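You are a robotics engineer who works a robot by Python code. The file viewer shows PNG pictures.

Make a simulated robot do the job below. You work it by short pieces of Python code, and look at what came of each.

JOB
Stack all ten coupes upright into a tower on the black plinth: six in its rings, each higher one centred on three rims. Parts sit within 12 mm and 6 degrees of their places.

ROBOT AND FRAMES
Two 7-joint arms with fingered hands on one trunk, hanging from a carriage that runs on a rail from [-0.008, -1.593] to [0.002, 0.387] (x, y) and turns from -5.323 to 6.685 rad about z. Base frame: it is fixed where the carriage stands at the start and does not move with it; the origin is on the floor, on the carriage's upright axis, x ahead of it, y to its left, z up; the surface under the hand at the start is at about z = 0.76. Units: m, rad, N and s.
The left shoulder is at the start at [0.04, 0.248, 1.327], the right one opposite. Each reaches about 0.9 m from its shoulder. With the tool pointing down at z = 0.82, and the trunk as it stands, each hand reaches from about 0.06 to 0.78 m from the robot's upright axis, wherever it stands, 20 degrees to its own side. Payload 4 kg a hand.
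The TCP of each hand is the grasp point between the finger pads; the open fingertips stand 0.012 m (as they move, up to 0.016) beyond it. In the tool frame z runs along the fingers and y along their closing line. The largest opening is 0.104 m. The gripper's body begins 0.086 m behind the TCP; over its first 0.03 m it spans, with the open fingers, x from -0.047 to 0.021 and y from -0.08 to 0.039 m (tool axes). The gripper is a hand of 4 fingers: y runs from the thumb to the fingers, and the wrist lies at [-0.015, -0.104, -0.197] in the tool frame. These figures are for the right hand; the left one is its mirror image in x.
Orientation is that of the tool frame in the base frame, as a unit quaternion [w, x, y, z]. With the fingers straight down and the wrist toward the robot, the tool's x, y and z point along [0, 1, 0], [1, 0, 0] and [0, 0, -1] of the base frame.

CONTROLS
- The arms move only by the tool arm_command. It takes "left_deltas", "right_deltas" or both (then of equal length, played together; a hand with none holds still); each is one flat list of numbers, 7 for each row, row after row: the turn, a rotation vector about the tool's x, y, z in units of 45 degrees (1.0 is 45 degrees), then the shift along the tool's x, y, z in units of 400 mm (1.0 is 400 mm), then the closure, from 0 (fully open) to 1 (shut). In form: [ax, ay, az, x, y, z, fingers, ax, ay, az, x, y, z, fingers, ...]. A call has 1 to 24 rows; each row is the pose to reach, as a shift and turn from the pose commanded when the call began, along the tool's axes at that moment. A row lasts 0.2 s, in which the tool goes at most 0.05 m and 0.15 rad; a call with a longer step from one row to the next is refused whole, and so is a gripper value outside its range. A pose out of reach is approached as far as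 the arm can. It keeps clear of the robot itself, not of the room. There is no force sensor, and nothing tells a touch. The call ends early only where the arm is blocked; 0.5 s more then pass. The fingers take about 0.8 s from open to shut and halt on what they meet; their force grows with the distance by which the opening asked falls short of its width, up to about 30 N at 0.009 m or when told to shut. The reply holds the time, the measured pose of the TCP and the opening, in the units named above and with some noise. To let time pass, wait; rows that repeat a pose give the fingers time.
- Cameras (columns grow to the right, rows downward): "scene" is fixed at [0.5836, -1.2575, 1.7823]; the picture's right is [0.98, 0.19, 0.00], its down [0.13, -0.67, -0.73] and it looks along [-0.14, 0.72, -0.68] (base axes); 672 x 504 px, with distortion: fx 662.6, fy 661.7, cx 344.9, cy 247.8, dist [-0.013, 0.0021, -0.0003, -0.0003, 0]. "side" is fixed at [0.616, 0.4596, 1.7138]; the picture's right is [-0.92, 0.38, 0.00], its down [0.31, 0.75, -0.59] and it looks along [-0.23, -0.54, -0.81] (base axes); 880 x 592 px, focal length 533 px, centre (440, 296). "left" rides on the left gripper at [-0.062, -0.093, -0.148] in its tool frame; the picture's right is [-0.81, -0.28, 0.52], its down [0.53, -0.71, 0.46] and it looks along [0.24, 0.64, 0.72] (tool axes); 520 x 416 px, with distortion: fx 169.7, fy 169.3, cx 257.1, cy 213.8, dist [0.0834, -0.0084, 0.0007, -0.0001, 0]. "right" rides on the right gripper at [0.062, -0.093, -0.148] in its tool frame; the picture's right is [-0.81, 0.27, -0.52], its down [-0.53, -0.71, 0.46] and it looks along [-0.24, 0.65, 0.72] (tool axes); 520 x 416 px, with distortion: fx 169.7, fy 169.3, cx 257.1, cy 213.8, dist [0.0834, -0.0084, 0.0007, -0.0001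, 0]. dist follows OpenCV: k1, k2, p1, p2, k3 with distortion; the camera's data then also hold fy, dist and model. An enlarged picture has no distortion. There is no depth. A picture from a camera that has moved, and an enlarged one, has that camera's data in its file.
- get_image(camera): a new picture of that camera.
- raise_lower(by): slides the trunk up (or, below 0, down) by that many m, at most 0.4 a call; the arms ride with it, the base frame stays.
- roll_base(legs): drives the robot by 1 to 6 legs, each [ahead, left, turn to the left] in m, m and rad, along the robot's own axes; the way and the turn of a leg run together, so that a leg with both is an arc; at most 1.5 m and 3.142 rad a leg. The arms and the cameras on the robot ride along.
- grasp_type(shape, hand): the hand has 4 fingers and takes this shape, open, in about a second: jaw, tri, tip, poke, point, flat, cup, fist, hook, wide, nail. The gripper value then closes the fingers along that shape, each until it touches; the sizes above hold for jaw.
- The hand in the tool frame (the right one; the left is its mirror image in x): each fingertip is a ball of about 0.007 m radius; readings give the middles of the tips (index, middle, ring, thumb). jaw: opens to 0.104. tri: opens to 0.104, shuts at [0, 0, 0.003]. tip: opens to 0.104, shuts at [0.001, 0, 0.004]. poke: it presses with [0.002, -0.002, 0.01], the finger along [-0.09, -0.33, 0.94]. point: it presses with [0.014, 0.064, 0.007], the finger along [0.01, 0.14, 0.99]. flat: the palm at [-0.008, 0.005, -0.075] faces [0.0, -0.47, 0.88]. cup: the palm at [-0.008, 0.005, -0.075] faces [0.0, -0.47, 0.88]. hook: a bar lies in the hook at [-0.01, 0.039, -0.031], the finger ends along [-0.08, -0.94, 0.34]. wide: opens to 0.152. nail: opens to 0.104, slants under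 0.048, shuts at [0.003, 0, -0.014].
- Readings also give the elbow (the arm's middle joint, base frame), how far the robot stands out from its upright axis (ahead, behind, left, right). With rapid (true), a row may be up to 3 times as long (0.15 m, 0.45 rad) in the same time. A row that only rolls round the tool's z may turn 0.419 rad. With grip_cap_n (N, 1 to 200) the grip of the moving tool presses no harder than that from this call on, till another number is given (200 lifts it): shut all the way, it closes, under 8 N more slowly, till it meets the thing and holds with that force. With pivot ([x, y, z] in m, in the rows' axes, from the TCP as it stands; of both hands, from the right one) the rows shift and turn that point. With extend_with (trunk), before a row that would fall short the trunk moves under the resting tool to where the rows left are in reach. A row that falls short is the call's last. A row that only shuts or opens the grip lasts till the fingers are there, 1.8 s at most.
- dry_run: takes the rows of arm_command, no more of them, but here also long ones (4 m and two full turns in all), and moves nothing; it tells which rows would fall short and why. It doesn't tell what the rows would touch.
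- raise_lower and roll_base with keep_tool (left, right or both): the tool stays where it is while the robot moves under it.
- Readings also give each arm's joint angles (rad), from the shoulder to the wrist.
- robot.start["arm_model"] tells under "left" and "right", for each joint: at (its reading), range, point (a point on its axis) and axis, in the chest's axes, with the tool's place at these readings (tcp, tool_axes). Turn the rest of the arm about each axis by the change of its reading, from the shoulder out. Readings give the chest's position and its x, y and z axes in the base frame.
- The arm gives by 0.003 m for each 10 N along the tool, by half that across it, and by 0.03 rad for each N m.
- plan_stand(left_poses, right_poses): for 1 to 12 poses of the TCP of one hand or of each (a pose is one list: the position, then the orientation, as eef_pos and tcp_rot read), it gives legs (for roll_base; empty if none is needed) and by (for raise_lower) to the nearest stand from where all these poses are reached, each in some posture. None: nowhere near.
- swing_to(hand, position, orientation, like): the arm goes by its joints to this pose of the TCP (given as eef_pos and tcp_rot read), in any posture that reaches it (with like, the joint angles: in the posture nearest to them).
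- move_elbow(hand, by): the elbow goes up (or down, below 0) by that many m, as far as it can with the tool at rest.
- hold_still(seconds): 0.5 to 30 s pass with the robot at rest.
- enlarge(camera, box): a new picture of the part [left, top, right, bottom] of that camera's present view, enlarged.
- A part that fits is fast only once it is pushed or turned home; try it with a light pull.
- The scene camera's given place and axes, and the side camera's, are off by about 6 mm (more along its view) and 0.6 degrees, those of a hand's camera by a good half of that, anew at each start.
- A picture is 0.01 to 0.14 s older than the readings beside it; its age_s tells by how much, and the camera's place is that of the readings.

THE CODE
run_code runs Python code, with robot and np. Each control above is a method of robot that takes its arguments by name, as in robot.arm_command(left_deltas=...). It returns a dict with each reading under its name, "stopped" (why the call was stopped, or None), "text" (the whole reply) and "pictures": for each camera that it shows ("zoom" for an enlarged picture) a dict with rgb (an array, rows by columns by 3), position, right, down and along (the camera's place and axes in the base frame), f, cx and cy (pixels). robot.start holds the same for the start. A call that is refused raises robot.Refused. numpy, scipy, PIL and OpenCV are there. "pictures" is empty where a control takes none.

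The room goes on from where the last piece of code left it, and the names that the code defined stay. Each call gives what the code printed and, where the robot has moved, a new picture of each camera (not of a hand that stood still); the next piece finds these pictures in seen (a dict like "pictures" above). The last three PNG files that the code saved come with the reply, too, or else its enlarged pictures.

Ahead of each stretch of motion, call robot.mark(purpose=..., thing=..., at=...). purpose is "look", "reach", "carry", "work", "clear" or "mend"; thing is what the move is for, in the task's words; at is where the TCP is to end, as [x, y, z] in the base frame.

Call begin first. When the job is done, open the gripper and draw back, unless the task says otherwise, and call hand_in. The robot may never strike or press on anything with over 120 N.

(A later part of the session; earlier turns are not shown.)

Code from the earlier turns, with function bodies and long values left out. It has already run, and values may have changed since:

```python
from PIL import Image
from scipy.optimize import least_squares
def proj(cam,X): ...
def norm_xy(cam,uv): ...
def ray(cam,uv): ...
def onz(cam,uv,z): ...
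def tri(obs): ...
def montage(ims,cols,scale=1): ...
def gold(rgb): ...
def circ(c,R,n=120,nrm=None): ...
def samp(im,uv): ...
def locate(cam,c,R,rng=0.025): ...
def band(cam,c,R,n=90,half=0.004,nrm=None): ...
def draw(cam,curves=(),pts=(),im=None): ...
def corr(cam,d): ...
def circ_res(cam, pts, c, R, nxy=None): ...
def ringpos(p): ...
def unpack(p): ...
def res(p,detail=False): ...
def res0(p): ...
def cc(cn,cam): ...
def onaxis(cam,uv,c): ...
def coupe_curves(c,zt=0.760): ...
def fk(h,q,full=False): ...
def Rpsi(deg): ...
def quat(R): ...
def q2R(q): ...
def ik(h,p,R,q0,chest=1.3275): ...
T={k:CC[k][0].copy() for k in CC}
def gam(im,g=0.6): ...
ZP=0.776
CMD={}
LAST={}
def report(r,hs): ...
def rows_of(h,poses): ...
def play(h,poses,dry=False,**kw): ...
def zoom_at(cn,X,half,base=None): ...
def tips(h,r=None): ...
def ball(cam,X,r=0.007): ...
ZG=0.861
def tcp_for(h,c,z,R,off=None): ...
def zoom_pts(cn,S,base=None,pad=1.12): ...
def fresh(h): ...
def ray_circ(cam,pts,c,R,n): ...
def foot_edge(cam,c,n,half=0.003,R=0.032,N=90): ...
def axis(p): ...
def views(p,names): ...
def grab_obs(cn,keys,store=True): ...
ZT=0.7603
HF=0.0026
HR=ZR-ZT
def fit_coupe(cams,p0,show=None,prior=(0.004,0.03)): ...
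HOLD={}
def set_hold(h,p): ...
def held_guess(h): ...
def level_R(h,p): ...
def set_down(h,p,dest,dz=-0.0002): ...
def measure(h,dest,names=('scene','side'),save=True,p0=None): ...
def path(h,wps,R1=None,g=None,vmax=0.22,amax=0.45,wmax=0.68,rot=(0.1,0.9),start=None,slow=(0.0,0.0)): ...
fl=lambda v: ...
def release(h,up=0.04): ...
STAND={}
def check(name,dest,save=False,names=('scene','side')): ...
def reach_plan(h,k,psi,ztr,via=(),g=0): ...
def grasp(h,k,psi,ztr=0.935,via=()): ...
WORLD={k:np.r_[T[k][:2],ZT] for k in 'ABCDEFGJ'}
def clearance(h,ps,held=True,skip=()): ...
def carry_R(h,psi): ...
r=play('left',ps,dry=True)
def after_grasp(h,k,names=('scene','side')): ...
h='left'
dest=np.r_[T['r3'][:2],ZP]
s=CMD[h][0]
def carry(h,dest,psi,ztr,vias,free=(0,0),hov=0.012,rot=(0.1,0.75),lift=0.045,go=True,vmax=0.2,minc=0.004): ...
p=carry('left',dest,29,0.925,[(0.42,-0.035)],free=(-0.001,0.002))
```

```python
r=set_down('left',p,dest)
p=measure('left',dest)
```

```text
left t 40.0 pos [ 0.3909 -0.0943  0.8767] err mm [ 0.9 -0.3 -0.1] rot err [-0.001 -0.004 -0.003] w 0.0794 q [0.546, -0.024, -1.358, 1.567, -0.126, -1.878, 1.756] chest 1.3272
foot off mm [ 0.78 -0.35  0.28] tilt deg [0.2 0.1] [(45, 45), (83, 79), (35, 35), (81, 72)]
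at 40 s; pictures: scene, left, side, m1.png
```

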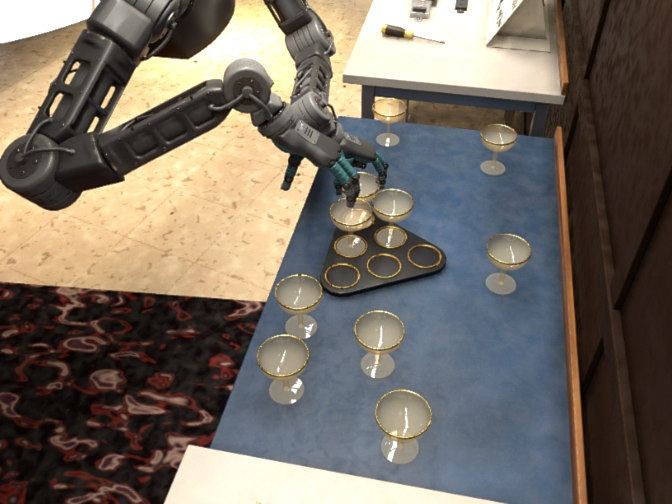

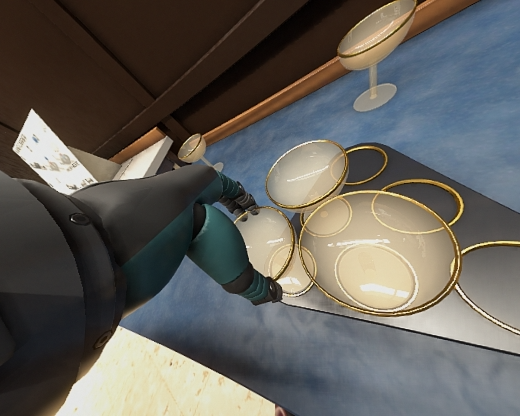

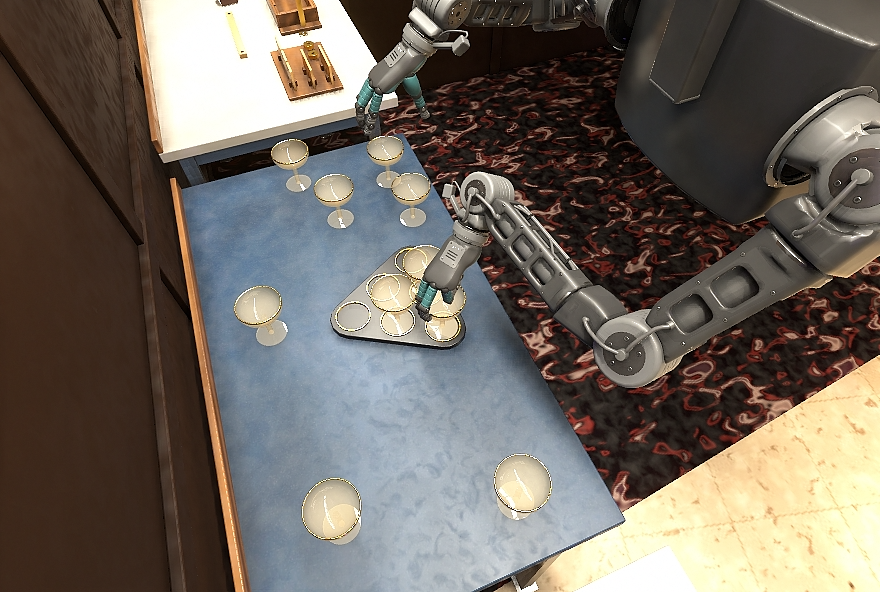

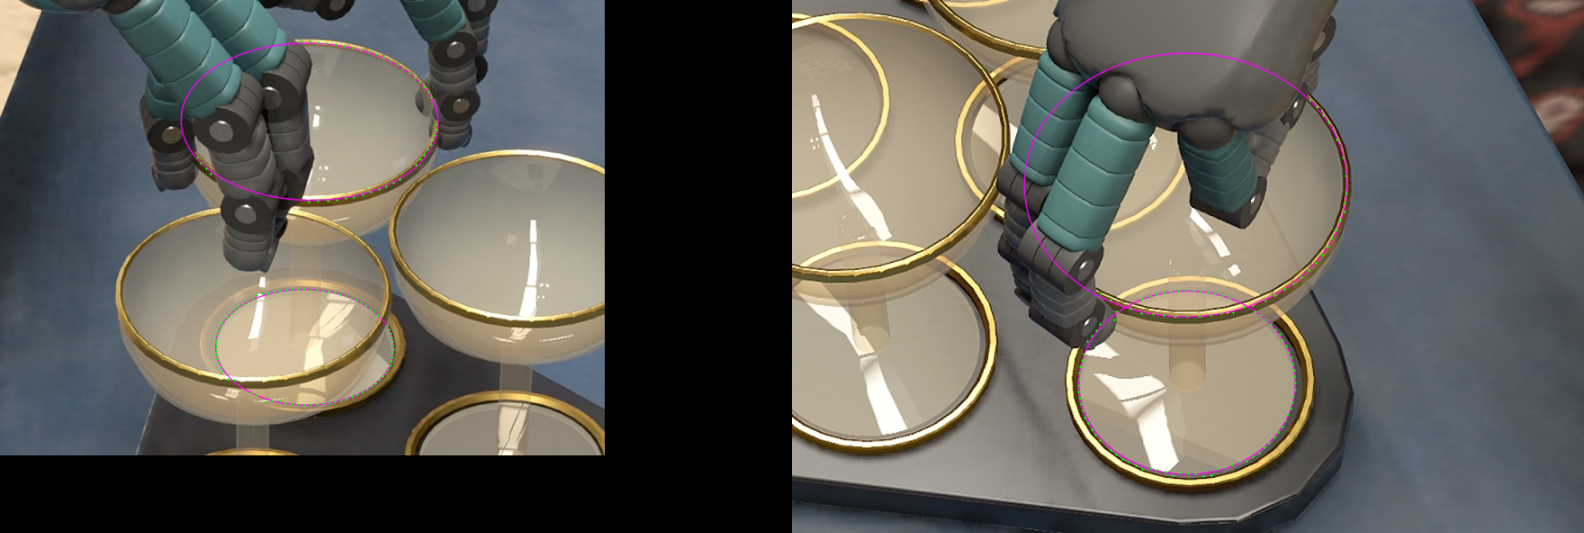

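```python
release('left',0.035);WORLD['r3']=dest.copy()
def wait_over(h,k,psi,z=0.925,via=()):
    R=Rpsi(psi);goal=tcp_for(h,T[k],z,R)
    ps=path(h,[(np.array(v,float),0.08) for v in via]+[(goal,0)],R,0,rot=(0,0.9));c=clearance(h,ps,False);assert c>0.012
    robot.mark(purpose='reach',thing='coupe',at=fl(tcp_for(h,T[k],ZG,R)))
    return play(h,ps)
wait_over('left','J',-25,via=[(0.394,-0.04,0.93)])
for k in('r3','r2','r5'): WORLD[k]=check(k,np.r_[T[k][:2],ZP])[:3]
```

```text
left t 42.1 pos [ 0.3906 -0.0946  0.9114] err mm [ 0.6 -0.6 -0.4] rot err [-0.002 -0.002 -0.001] w 0.0977 q [0.565, -0.03, -1.328, 1.642, -0.119, -1.957, 1.714] chest 1.3272
clearance mm (row of 12): {('hand', 'r5'): (np.float64(30.7), 0.25), ('hand', 'r3'): (np.float64(23.1), 0.25)}
left t 45.0 pos [0.4082 0.271  0.9248] err mm [ 1.1 -1.3 -0.2] rot err [ 0.001 -0.002  0.004] w 0.0977 q [0.595, 1.396, -1.21, 2.224, 0.606, -0.658, 0.745] chest 1.3275
check r3 off mm [ 0.58 -0.24  0.27] tilt [ 0.05 -0.01] [(59, 59), (79, 76), (80, 79), (80, 62)]
check r2 off mm [-0.13  0.29  0.45] tilt [ 0.04 -0.02] [(74, 74), (90, 90), (81, 80), (81, 73)]
check r5 off mm [ 0.35 -0.12  0.4 ] tilt [-0.05 -0.03] [(85, 85), (89, 89), (74, 72), (76, 43)]
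at 45 s; pictures: scene, left, side, 125_zoom.png, 126_zoom.png, 127_zoom.png
```

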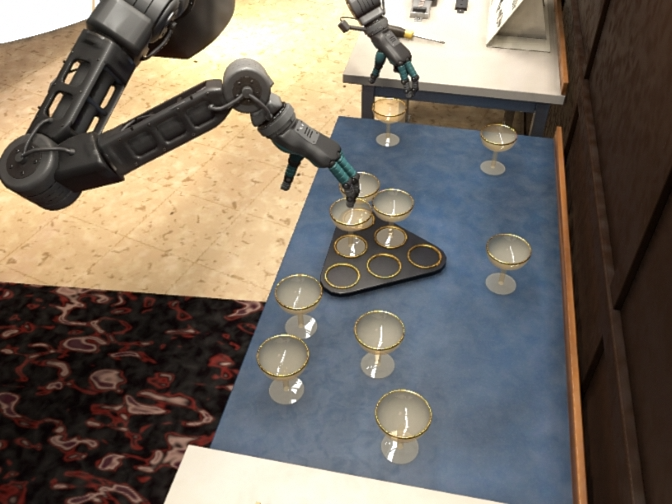

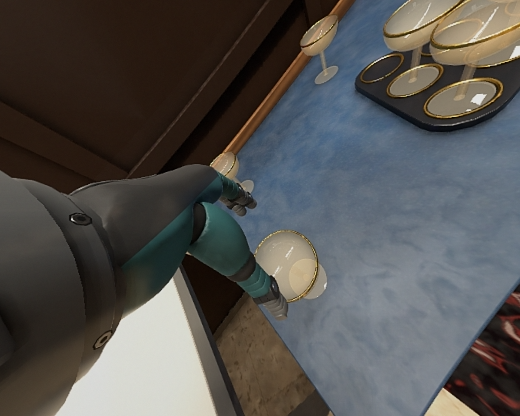

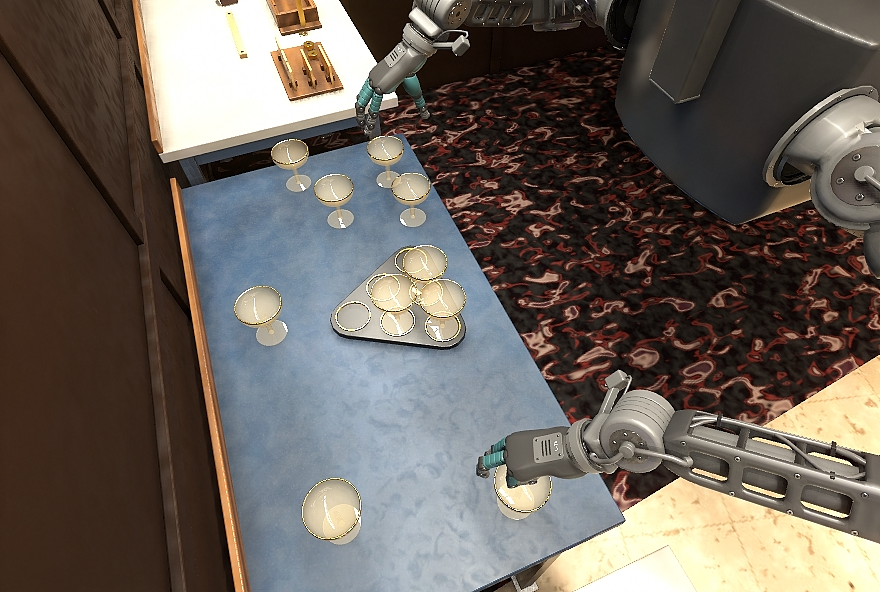

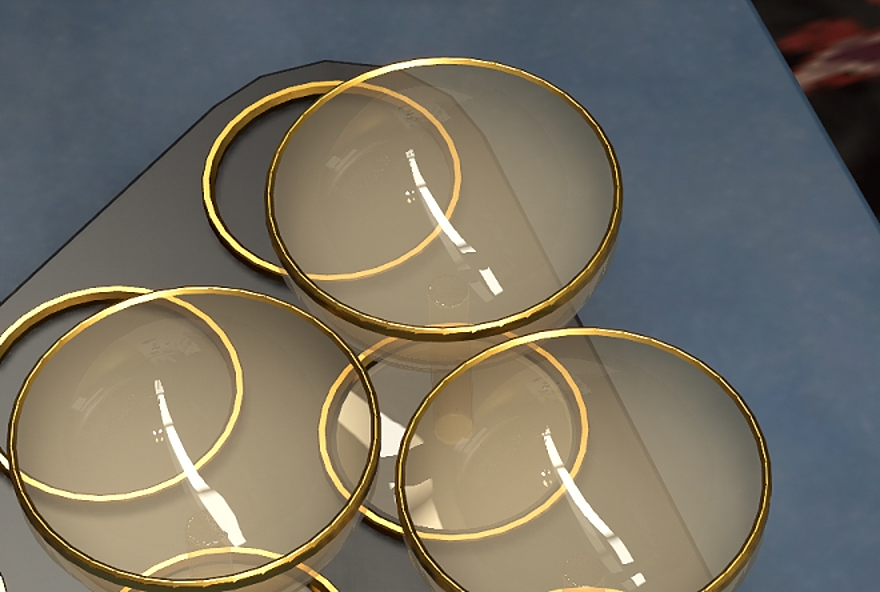

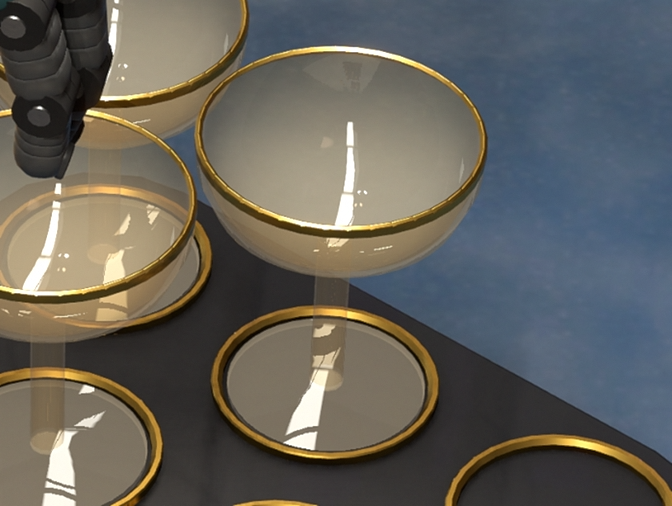

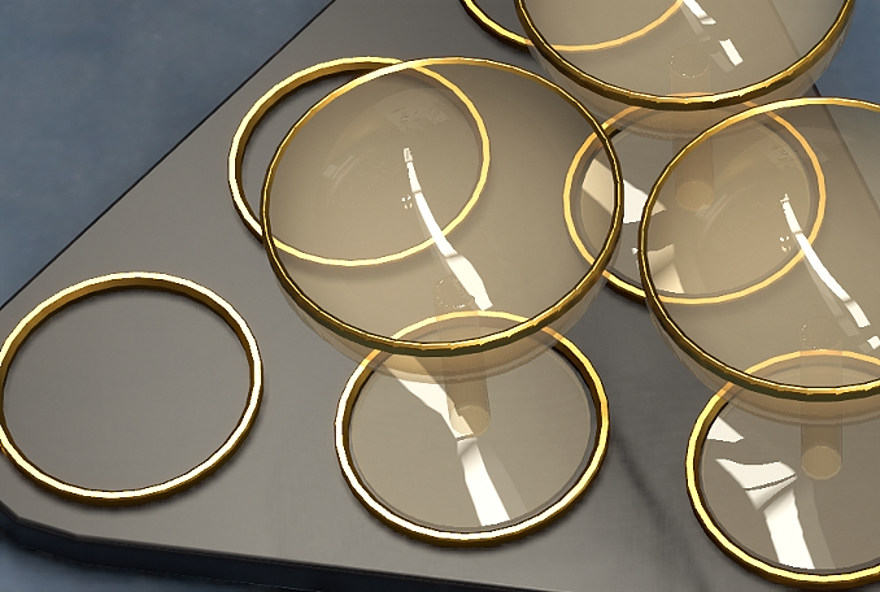

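```python
h='right';ps,goal,R=reach_plan(h,'C',25,0.945);clearance(h,ps,False);d=play(h,ps,dry=True)
assert d['text'].startswith('every row')
robot.mark(purpose='reach',thing='coupe',at=fl(goal))
r=robot.grasp_type(shape='tri',hand='right');print(r['right_fingertips'],r['right_eef_pos'],CMD[h][0])
grasp(h,'C',25,0.945);p=after_grasp(h,'C')
```

```text
clearance mm (row of 11): {('hand', 'C'): (np.float64(4.0), 11.0)}
dry: every row is in reach
right fingertips at the last pose, as now bent (base frame): [[0.548, -0.453, 0.858], [0.556, -0.468, 0.857], [0.563, -0.483, 0.861], [0.444, -0.508, 0.859]]
[[0.0088, 0.0581, 0.0022], [-0.0087, 0.0588, 0.0037], [-0.0255, -0.0076, -0.0523], [0.0, -0.0603, 0.0017]] [0.3676, -0.3756, 1.0793] [ 0.3678 -0.3755  1.0796]
rows 11
right t 49.6 pos [ 0.4984 -0.4832  0.8595] err mm [ 0.6 -0.2 -1.5] rot err [0.    0.    0.003] w 0.0816 q [-0.021, 0.942, -0.106, 1.47, 1.314, -0.845, -0.625] chest 1.3275
[[0.0084, 0.048, 0.0042], [-0.0093, 0.0489, 0.0035], [-0.0247, -0.0067, -0.0561], [-0.0005, -0.0488, 0.0033]]
foot off mm [-0.57  0.81  0.08] tilt deg [0.54 0.  ] [(42, 42), (81, 77), (59, 59), (90, 67)]
(array([ 0.0008, -0.0007,  0.1006]), array([-0.004 ,  0.0086, -1.    ]))
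at 50 s; pictures: scene, right, side, m1.png
```

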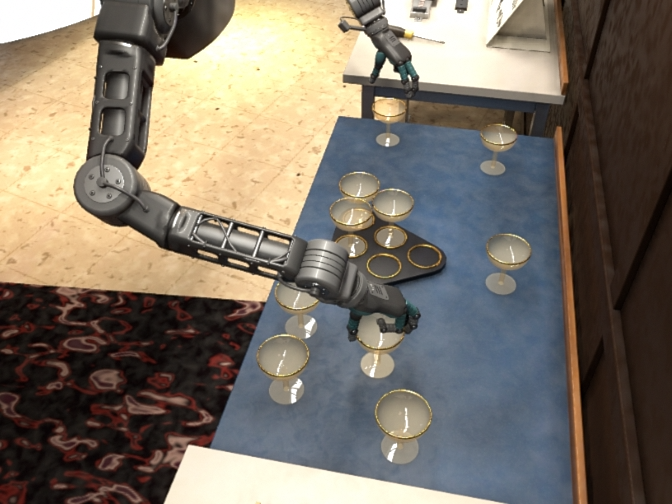

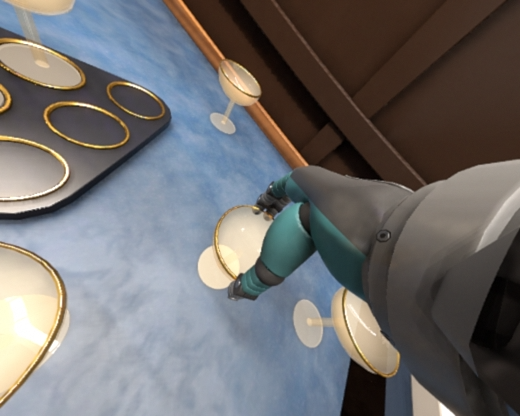

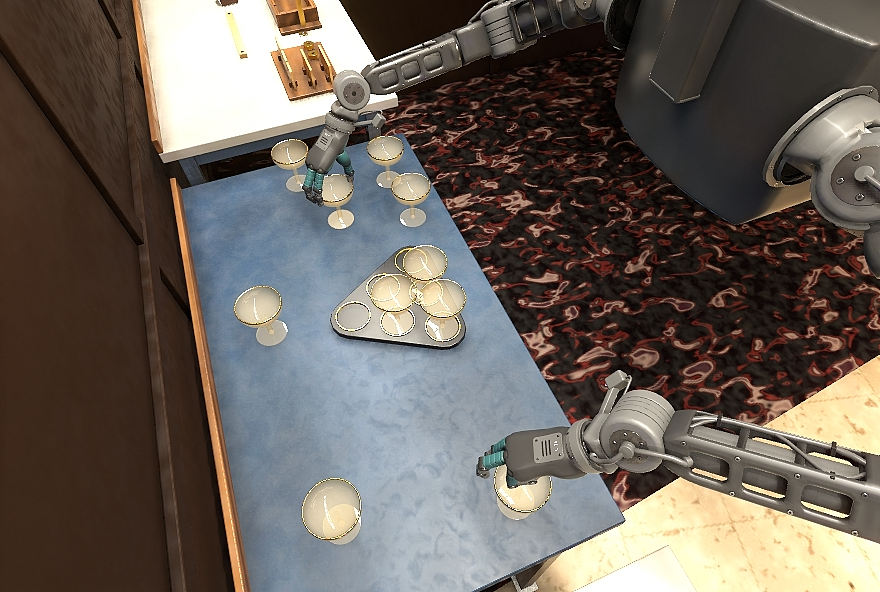

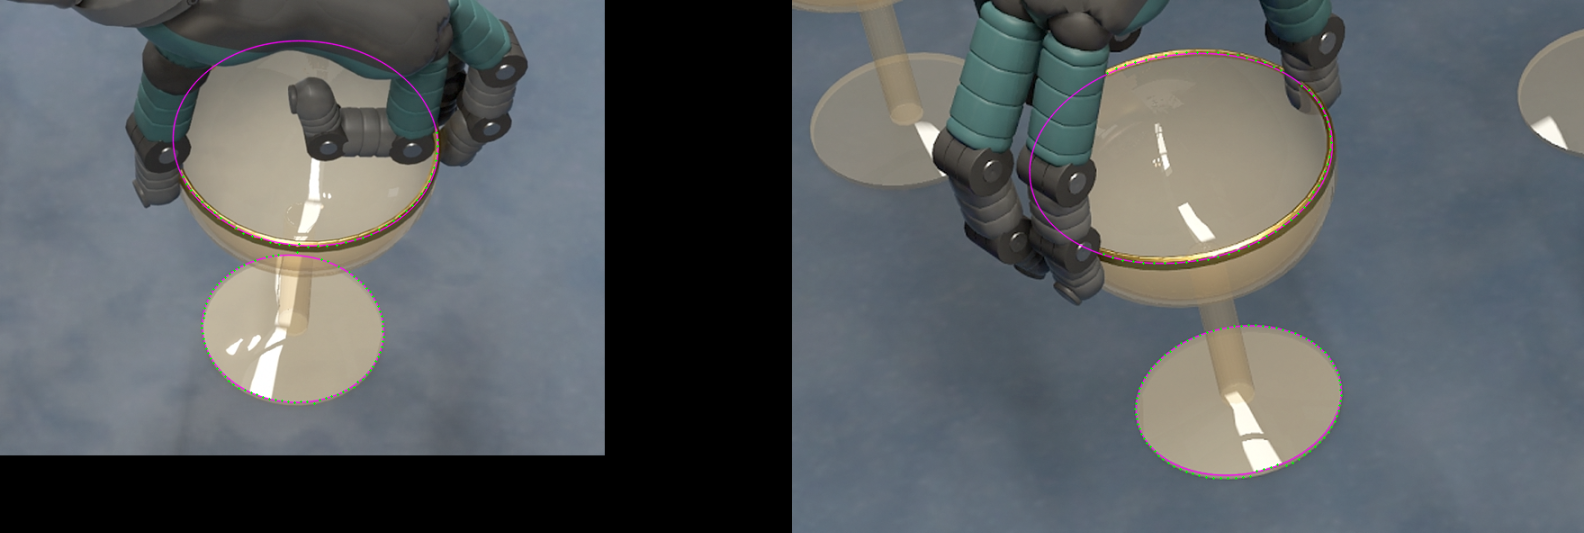

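```python
dest=np.r_[T['r4'][:2],ZP]
p=carry('right',dest,30,0.925,[],free=(0.001,-0.0017))
```

```text
clearance mm (row of 13): {('glass', 'r2'): (np.float64(7.1), 13.0), ('glass', 'r5'): (np.float64(6.7), 13.0), ('hand', 'r5'): (np.float64(21.8), 13.0), ('hand', 'r2'): (np.float64(32.1), 13.0)}
dry: every row is in reach
right fingertips at the last pose, as now bent (base frame): [[0.509, -0.202, 0.913], [0.519, -0.217, 0.913], [0.478, -0.259, 0.973], [0.429, -0.258, 0.913]]
right t 52.5 pos [ 0.4739 -0.2353  0.8894] err mm [1.3 0.5 0.8] rot err [0.005 0.004 0.   ] w 0.081 q [0.035, 0.764, -0.386, 1.96, 0.703, -0.979, 0.021] chest 1.3275
[[0.0089, 0.0466, 0.0042], [-0.0093, 0.0489, 0.0035], [-0.0248, -0.0042, -0.0651], [-0.0005, -0.0488, 0.0033]]
foot off mm [ 1.85 -1.19 12.54] tilt deg [ 0.33 -0.06] [(56, 55), (83, 58), (42, 41), (72, 67)]
at 53 s; pictures: scene, right, side, m1.png
```

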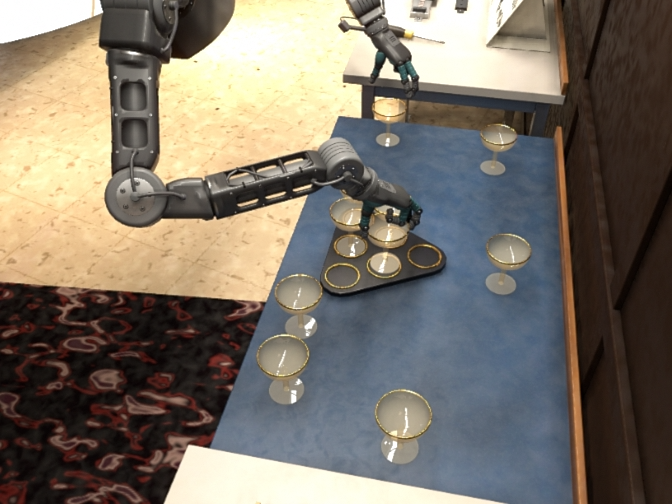

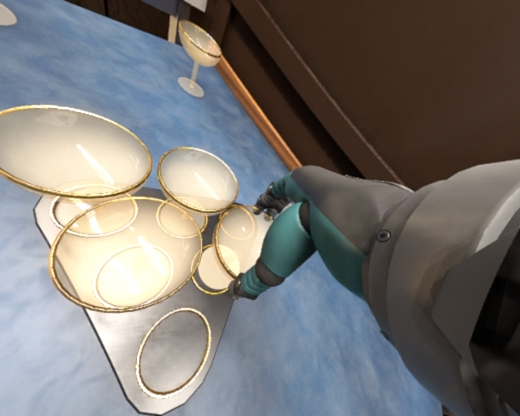

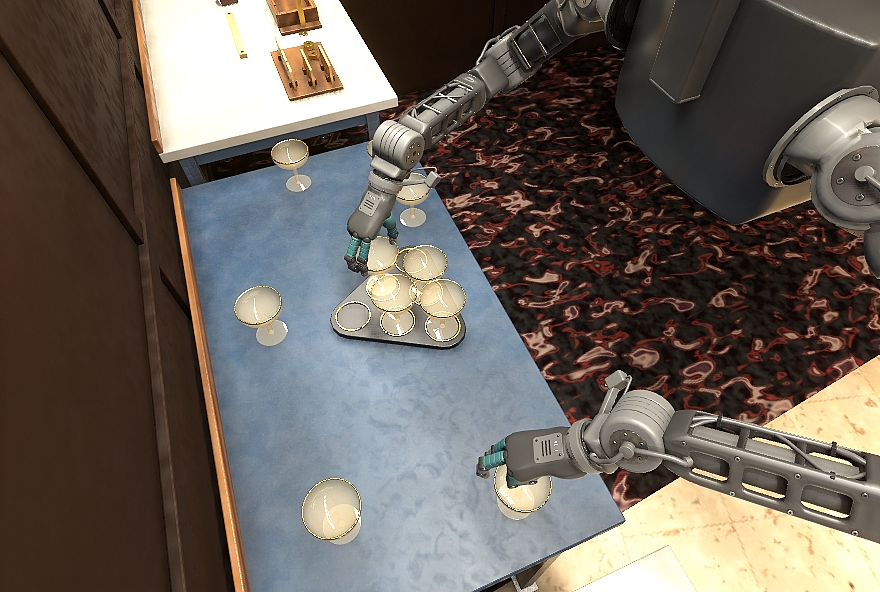

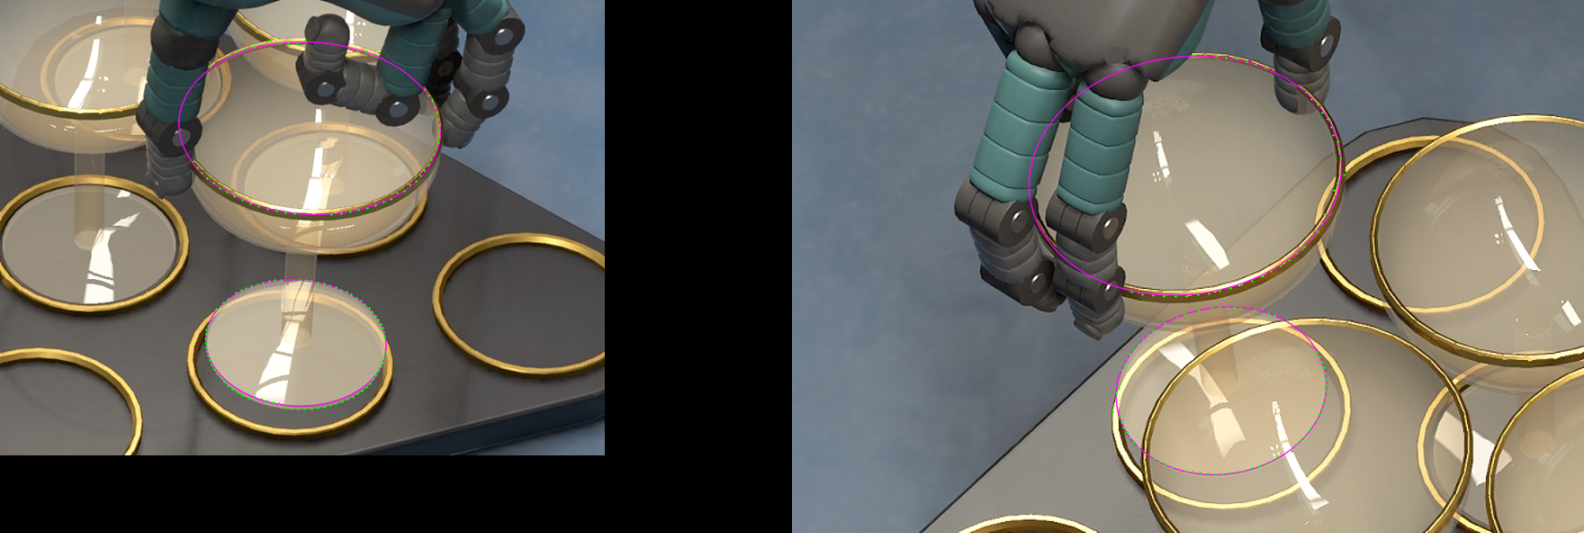

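```python
r=set_down('right',p,dest)
p=measure('right',dest)
```

```text
right t 53.8 pos [ 0.4693 -0.2338  0.8762] err mm [-0.9  0.7  0.3] rot err [-0.001 -0.003 -0.   ] w 0.0809 q [0.016, 0.757, -0.394, 1.948, 0.674, -0.946, 0.017] chest 1.3275
foot off mm [ 4.29 -1.94  0.27] tilt deg [-2.56  0.47] [(56, 46), (17, 12), (42, 41), (48, 26)]
at 54 s; pictures: scene, right, side, m1.png
```

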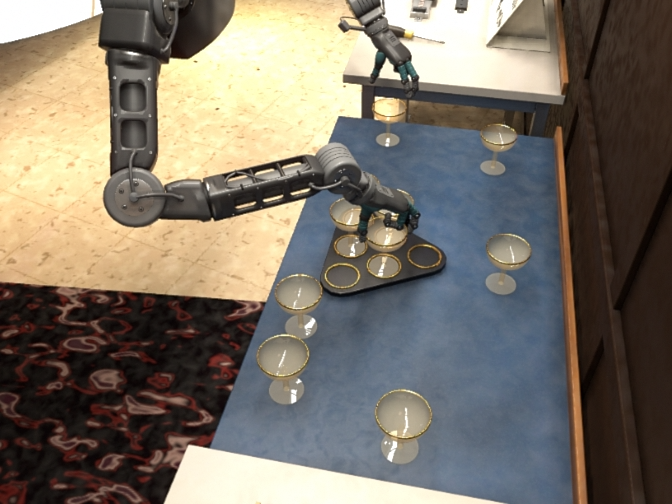

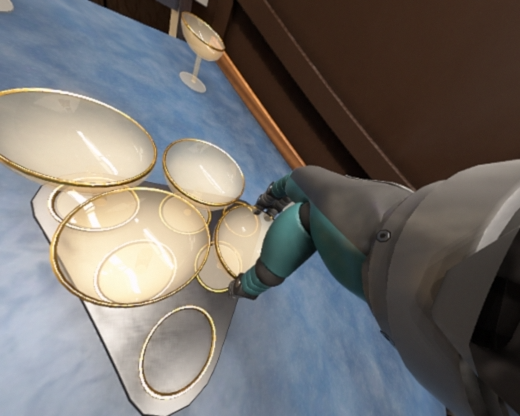

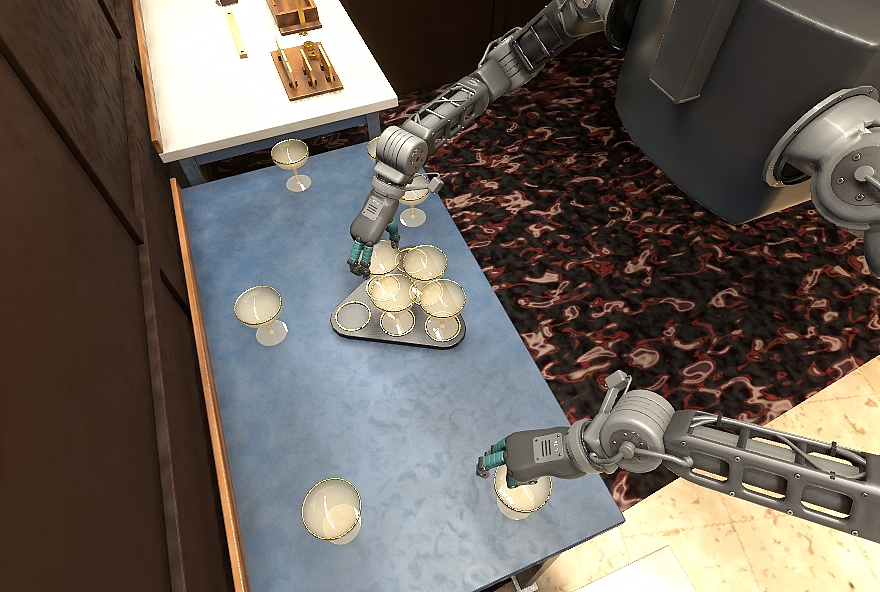

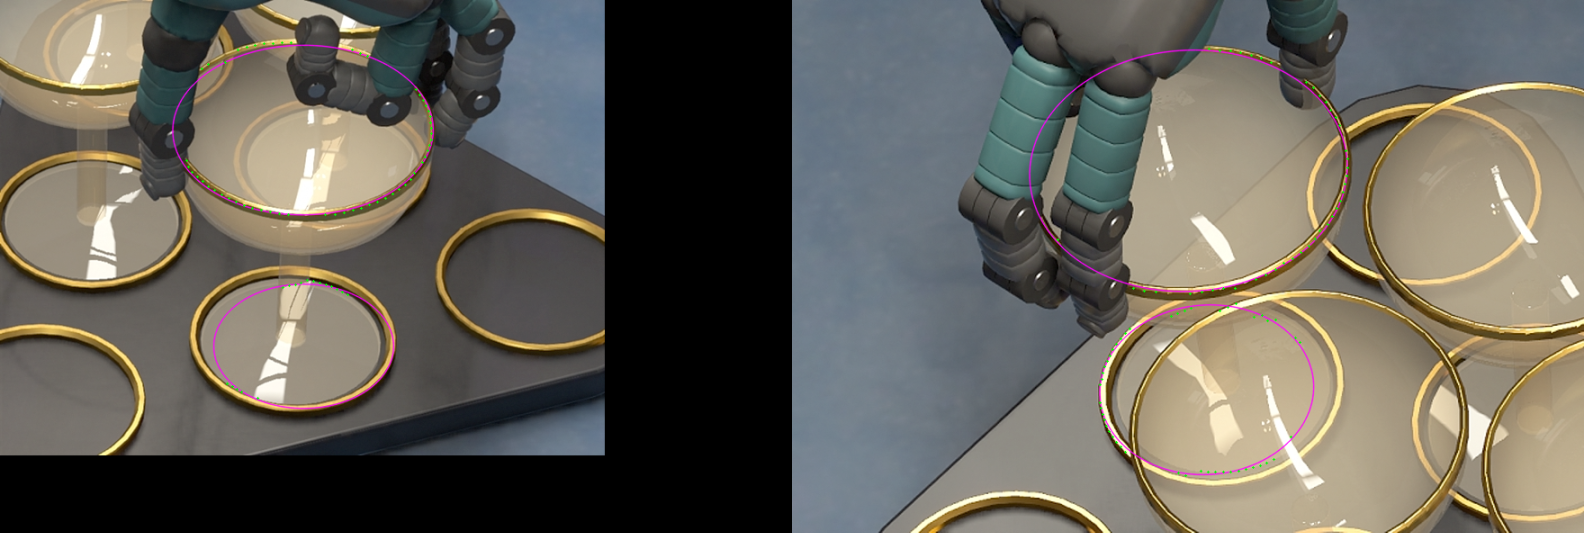

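```python
def fit_coupe(cams,p0,show=None,prior=(0.004,0.03),tight=False):
    p=np.array(p0,float);p0=p.copy()
    for it,(hr,hf) in enumerate([(0.007,0.005),(0.0045,0.003),(0.004,0.0015)] if not tight else [(0.005,0.0016),(0.004,0.0013),(0.004,0.001)]):
        n=axis(p);ob=[]
        for cn,cam in cams:
            ob.append((cam,band(cam,p[:3]+n*HR,0.044,half=hr,nrm=n),foot_edge(cam,p[:3]+n*HF,n,hf)))
        def f(x,det=False):
            n=axis(x);o=[]
            for cam,a,b in ob:
                ra=ray_circ(cam,a,x[:3]+n*HR,0.044,n) if len(a) else np.zeros(0)
                rb=ray_circ(cam,b,x[:3]+n*HF,0.0319,n) if len(b) else np.zeros(0)
                o+=[ra/0.0005,rb/0.0003]
            if det: return [(len(r),int((np.abs(r)<2).sum())) for r in o]
            return np.concatenate(o+[(x[:3]-p0[:3])/prior[0],(x[3:]-p0[3:])/prior[1]])
        o=least_squares(f,p,loss='cauchy',f_scale=[3,1.5,1.2][it],x_scale=[.001]*3+[.01]*2);p=o.x
    n=axis(p)
    if show is not None:
        for cam,a,b in ob: show.append(draw(cam,[circ(p[:3]+n*HR,0.044,nrm=n),circ(p[:3]+n*HF,0.0319,nrm=n)],[a,b],im=gam(cam['rgb'],.75)))
    return p,f(p,True)
def check(name,dest,save=False,names=('scene','side')):
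    p0=np.r_[dest,0,0];sh=[];p,d=fit_coupe(views(p0,names),p0,show=sh,tight=True)
    print('check',name,'off mm',np.round((p[:3]-dest)*1e3,2),'tilt',np.round(np.degrees(p[3:]),2),d);STAND[name]=p
    if save: Image.fromarray(montage(sh,len(sh),0.9)).save('m1.png')
    return p
p=check('r4',dest,True)
```

```text
check r4 off mm [-0.63 -0.54  0.46] tilt [-0.02 -0.04] [(52, 52), (88, 87), (38, 37), (80, 79)]
at 54 s; pictures: m1.png
```

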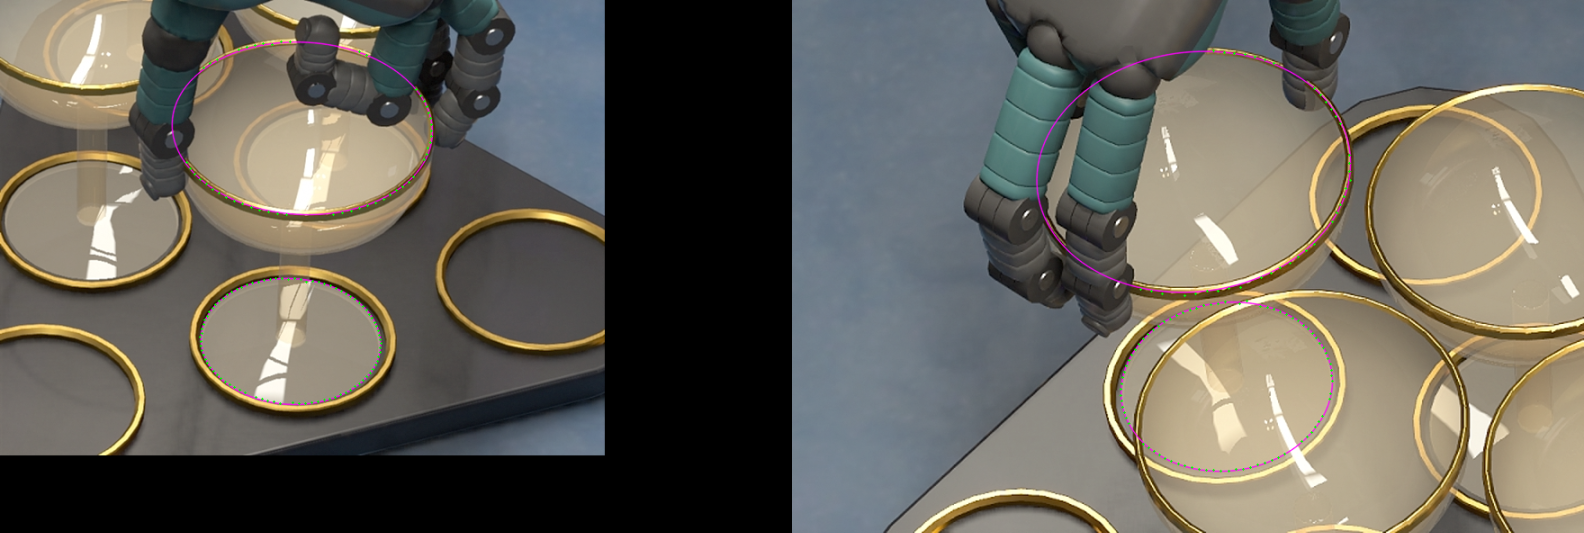

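```python
h='right';release(h);WORLD['r4']=check('r4',dest)[:3]
for psi in (35,25,10):
    ps,goal,R=reach_plan(h,'E',psi,0.935);clearance(h,ps,False);d=play(h,ps,dry=True)
    print(psi,np.round(ik(h,goal,R,np.array(LAST['right_joint angles']))[0],2))
    if d['text'].startswith('every row'): break
if d['text'].startswith('every row') and np.linalg.norm(WORLD['r4']-dest)<0.002:
    grasp(h,'E',psi);p=after_grasp(h,'E')
```

```text
right t 60.1 pos [ 0.4699 -0.2336  0.9149] err mm [-0.3  0.9 -1. ] rot err [-0.001 -0.003 -0.   ] w 0.0958 q [0.037, 0.794, -0.361, 2.03, 0.709, -1.028, 0.056] chest 1.3275
check r4 off mm [-0.7  -0.75  0.5 ] tilt [ 0.02 -0.01] [(73, 69), (83, 83), (56, 55), (77, 76)]
clearance mm (row of 12): {('hand', 'r5'): (np.float64(34.2), 0.25), ('hand', 'r4'): (np.float64(24.3), 1.25), ('hand', 'E'): (np.float64(4.0), 12.0)}
dry: every row is in reach
right fingertips at the last pose, as now bent (base frame): [[0.765, -0.182, 0.858], [0.776, -0.196, 0.857], [0.731, -0.247, 0.916], [0.673, -0.257, 0.86]]
35 [ 0.88  0.23 -0.52  0.6   0.96 -0.86 -0.71]
rows 12
right t 66.8 pos [ 0.7224 -0.2223  0.8606] err mm [ 0.   0.7 -0.4] rot err [ 0.001  0.002 -0.   ] w 0.0799 q [0.885, 0.236, -0.532, 0.599, 0.965, -0.86, -0.705] chest 1.3275
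[[0.0096, 0.0494, 0.004], [-0.009, 0.0495, 0.0044], [-0.0257, -0.0066, -0.0554], [0.0003, -0.0503, 0.0019]]
foot off mm [-0.04  0.04  0.11] tilt deg [0.12 0.03] [(50, 50), (90, 62), (53, 53), (87, 68)]
(array([-0.0001, -0.0005,  0.1006]), array([-0.0008,  0.002 , -1.    ]))
at 67 s; pictures: scene, right, side, m1.png
```

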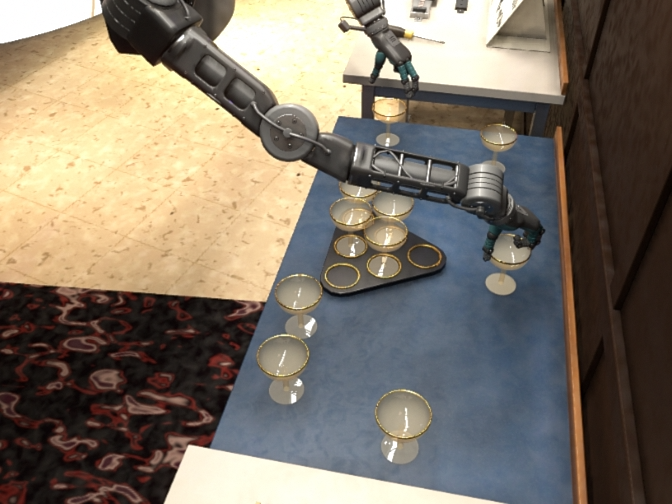

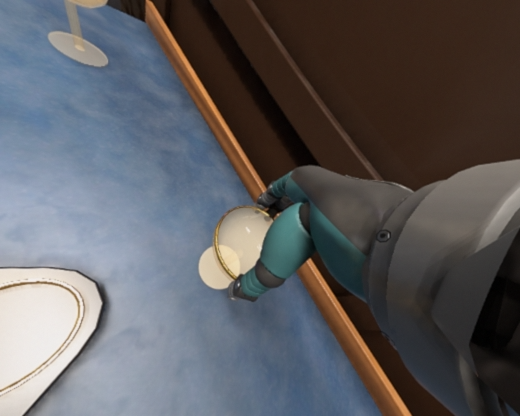

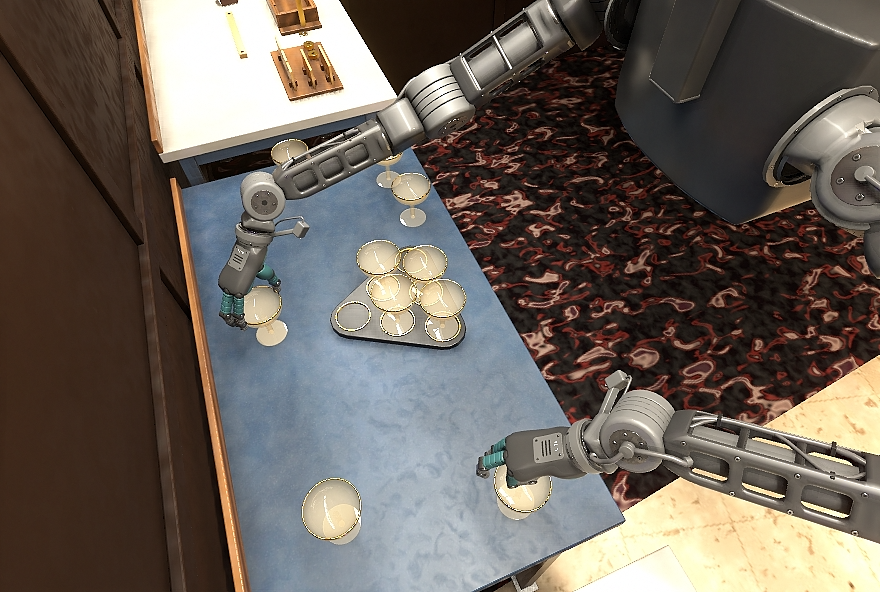

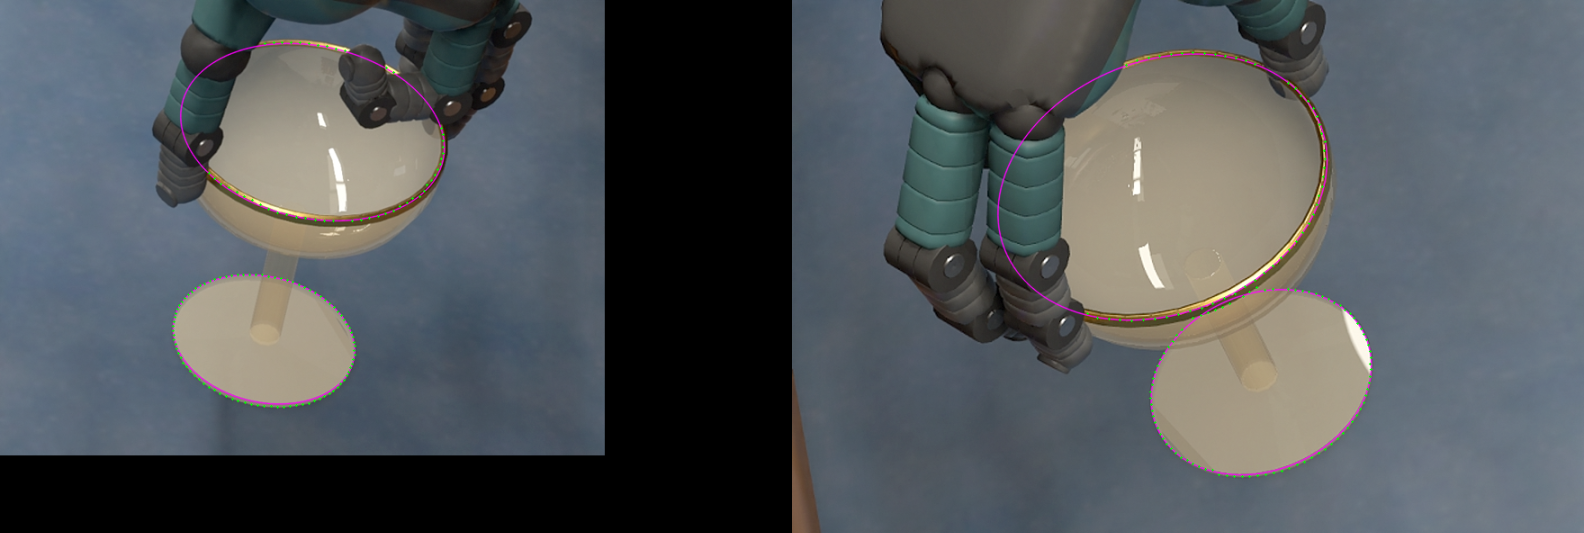

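```python
dest=np.r_[T['r6'][:2],ZP]
p=carry('right',dest,85,0.925,[],free=(0.002,0),rot=(0.08,0.78))
```

```text
clearance mm (row of 12): {('glass', 'r4'): (np.float64(7.8), 12.0), ('glass', 'r5'): (np.float64(6.5), 12.0), ('hand', 'r4'): (np.float64(27.5), 12.0), ('hand', 'r5'): (np.float64(25.6), 12.0)}
dry: every row is in reach
right fingertips at the last pose, as now bent (base frame): [[0.549, -0.137, 0.913], [0.567, -0.138, 0.913], [0.578, -0.196, 0.972], [0.549, -0.236, 0.915]]
right t 69.7 pos [ 0.5563 -0.1859  0.8879] err mm [ 0.5  0.6 -0.7] rot err [ 0.002  0.001 -0.001] w 0.0795 q [0.569, 0.478, -0.539, 1.292, 1.258, -1.37, -1.216] chest 1.3275
[[0.0096, 0.0494, 0.004], [-0.009, 0.0495, 0.0044], [-0.0244, -0.0055, -0.0662], [0.0005, -0.0484, 0.0033]]
foot off mm [ 4.05  1.19 10.78] tilt deg [-0.26 -0.05] [(58, 58), (88, 64), (44, 43), (66, 56)]
at 70 s; pictures: scene, right, side, m1.png
```

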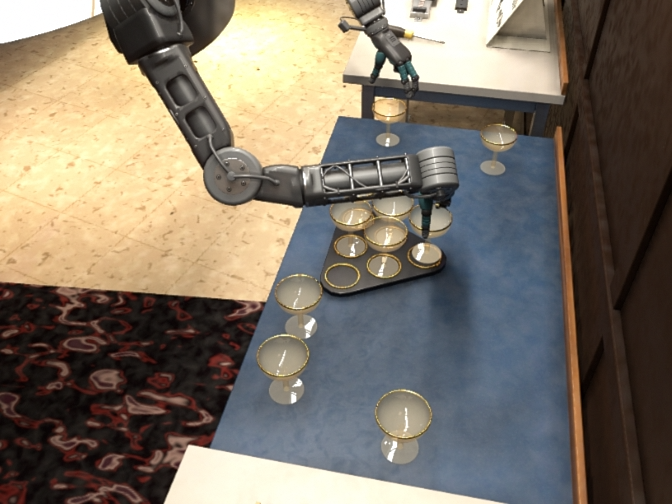

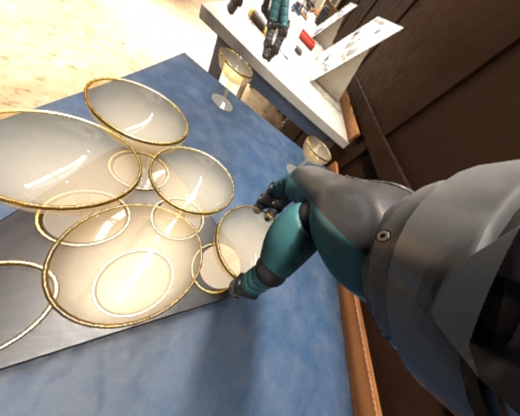

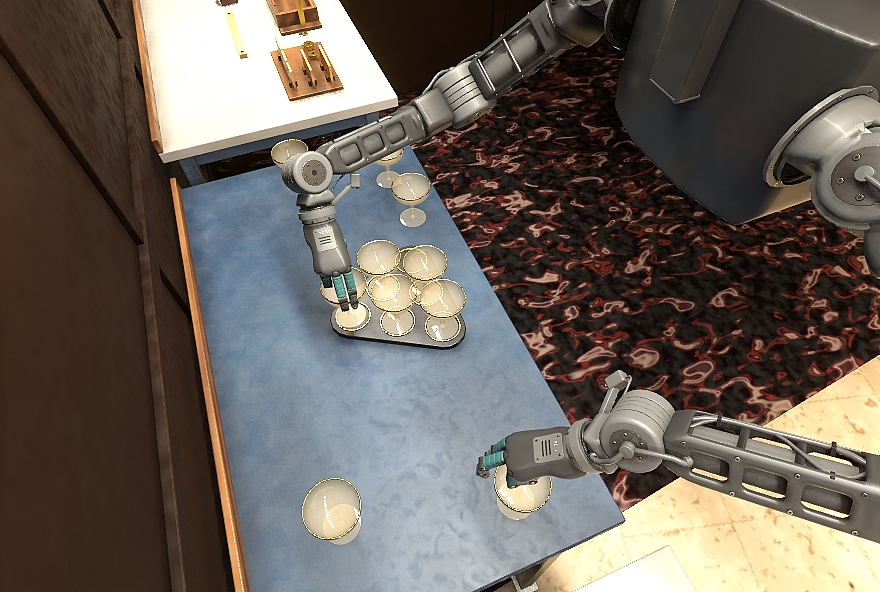

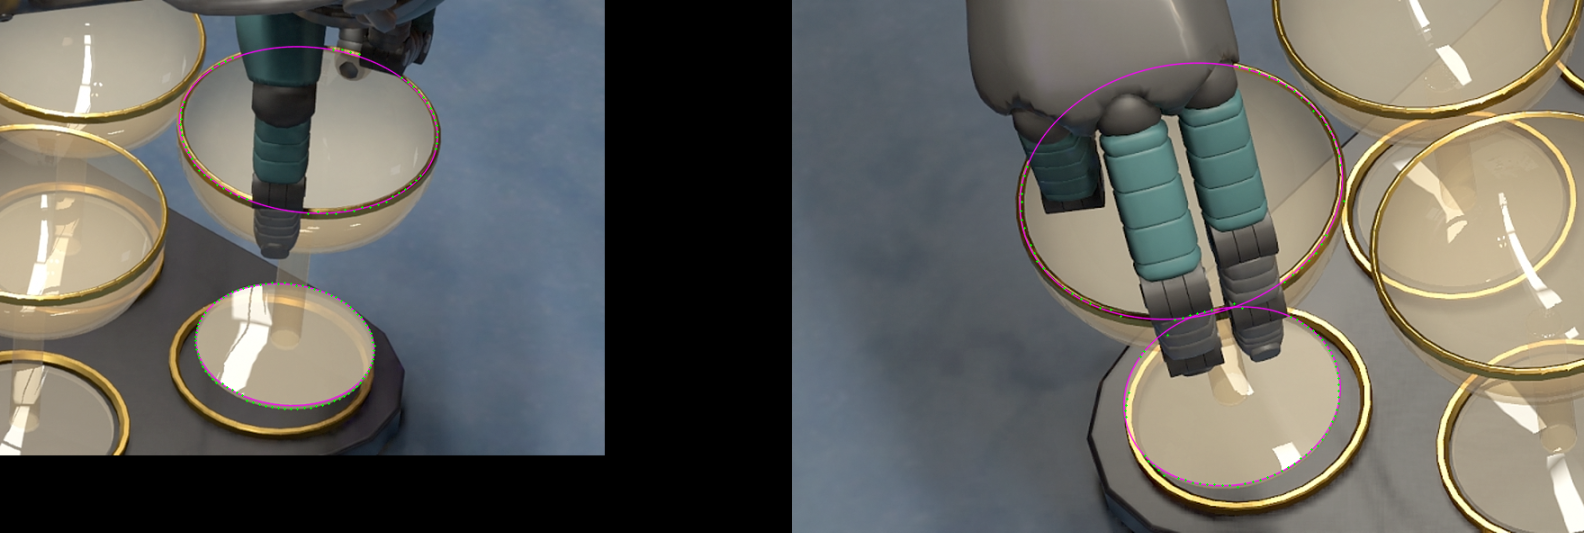

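```python
r=set_down('right',p,dest)
p=check('r6',dest,True)
```

```text
right t 70.8 pos [ 0.5526 -0.187   0.8767] err mm [ 0.4  0.6 -0.9] rot err [ 0.001 -0.004  0.001] w 0.0795 q [0.552, 0.478, -0.539, 1.288, 1.257, -1.354, -1.229] chest 1.3275
check r6 off mm [0.17 0.17 0.82] tilt [-0.27  0.07] [(61, 61), (83, 80), (43, 42), (68, 50)]
at 71 s; pictures: scene, right, side, m1.png
```

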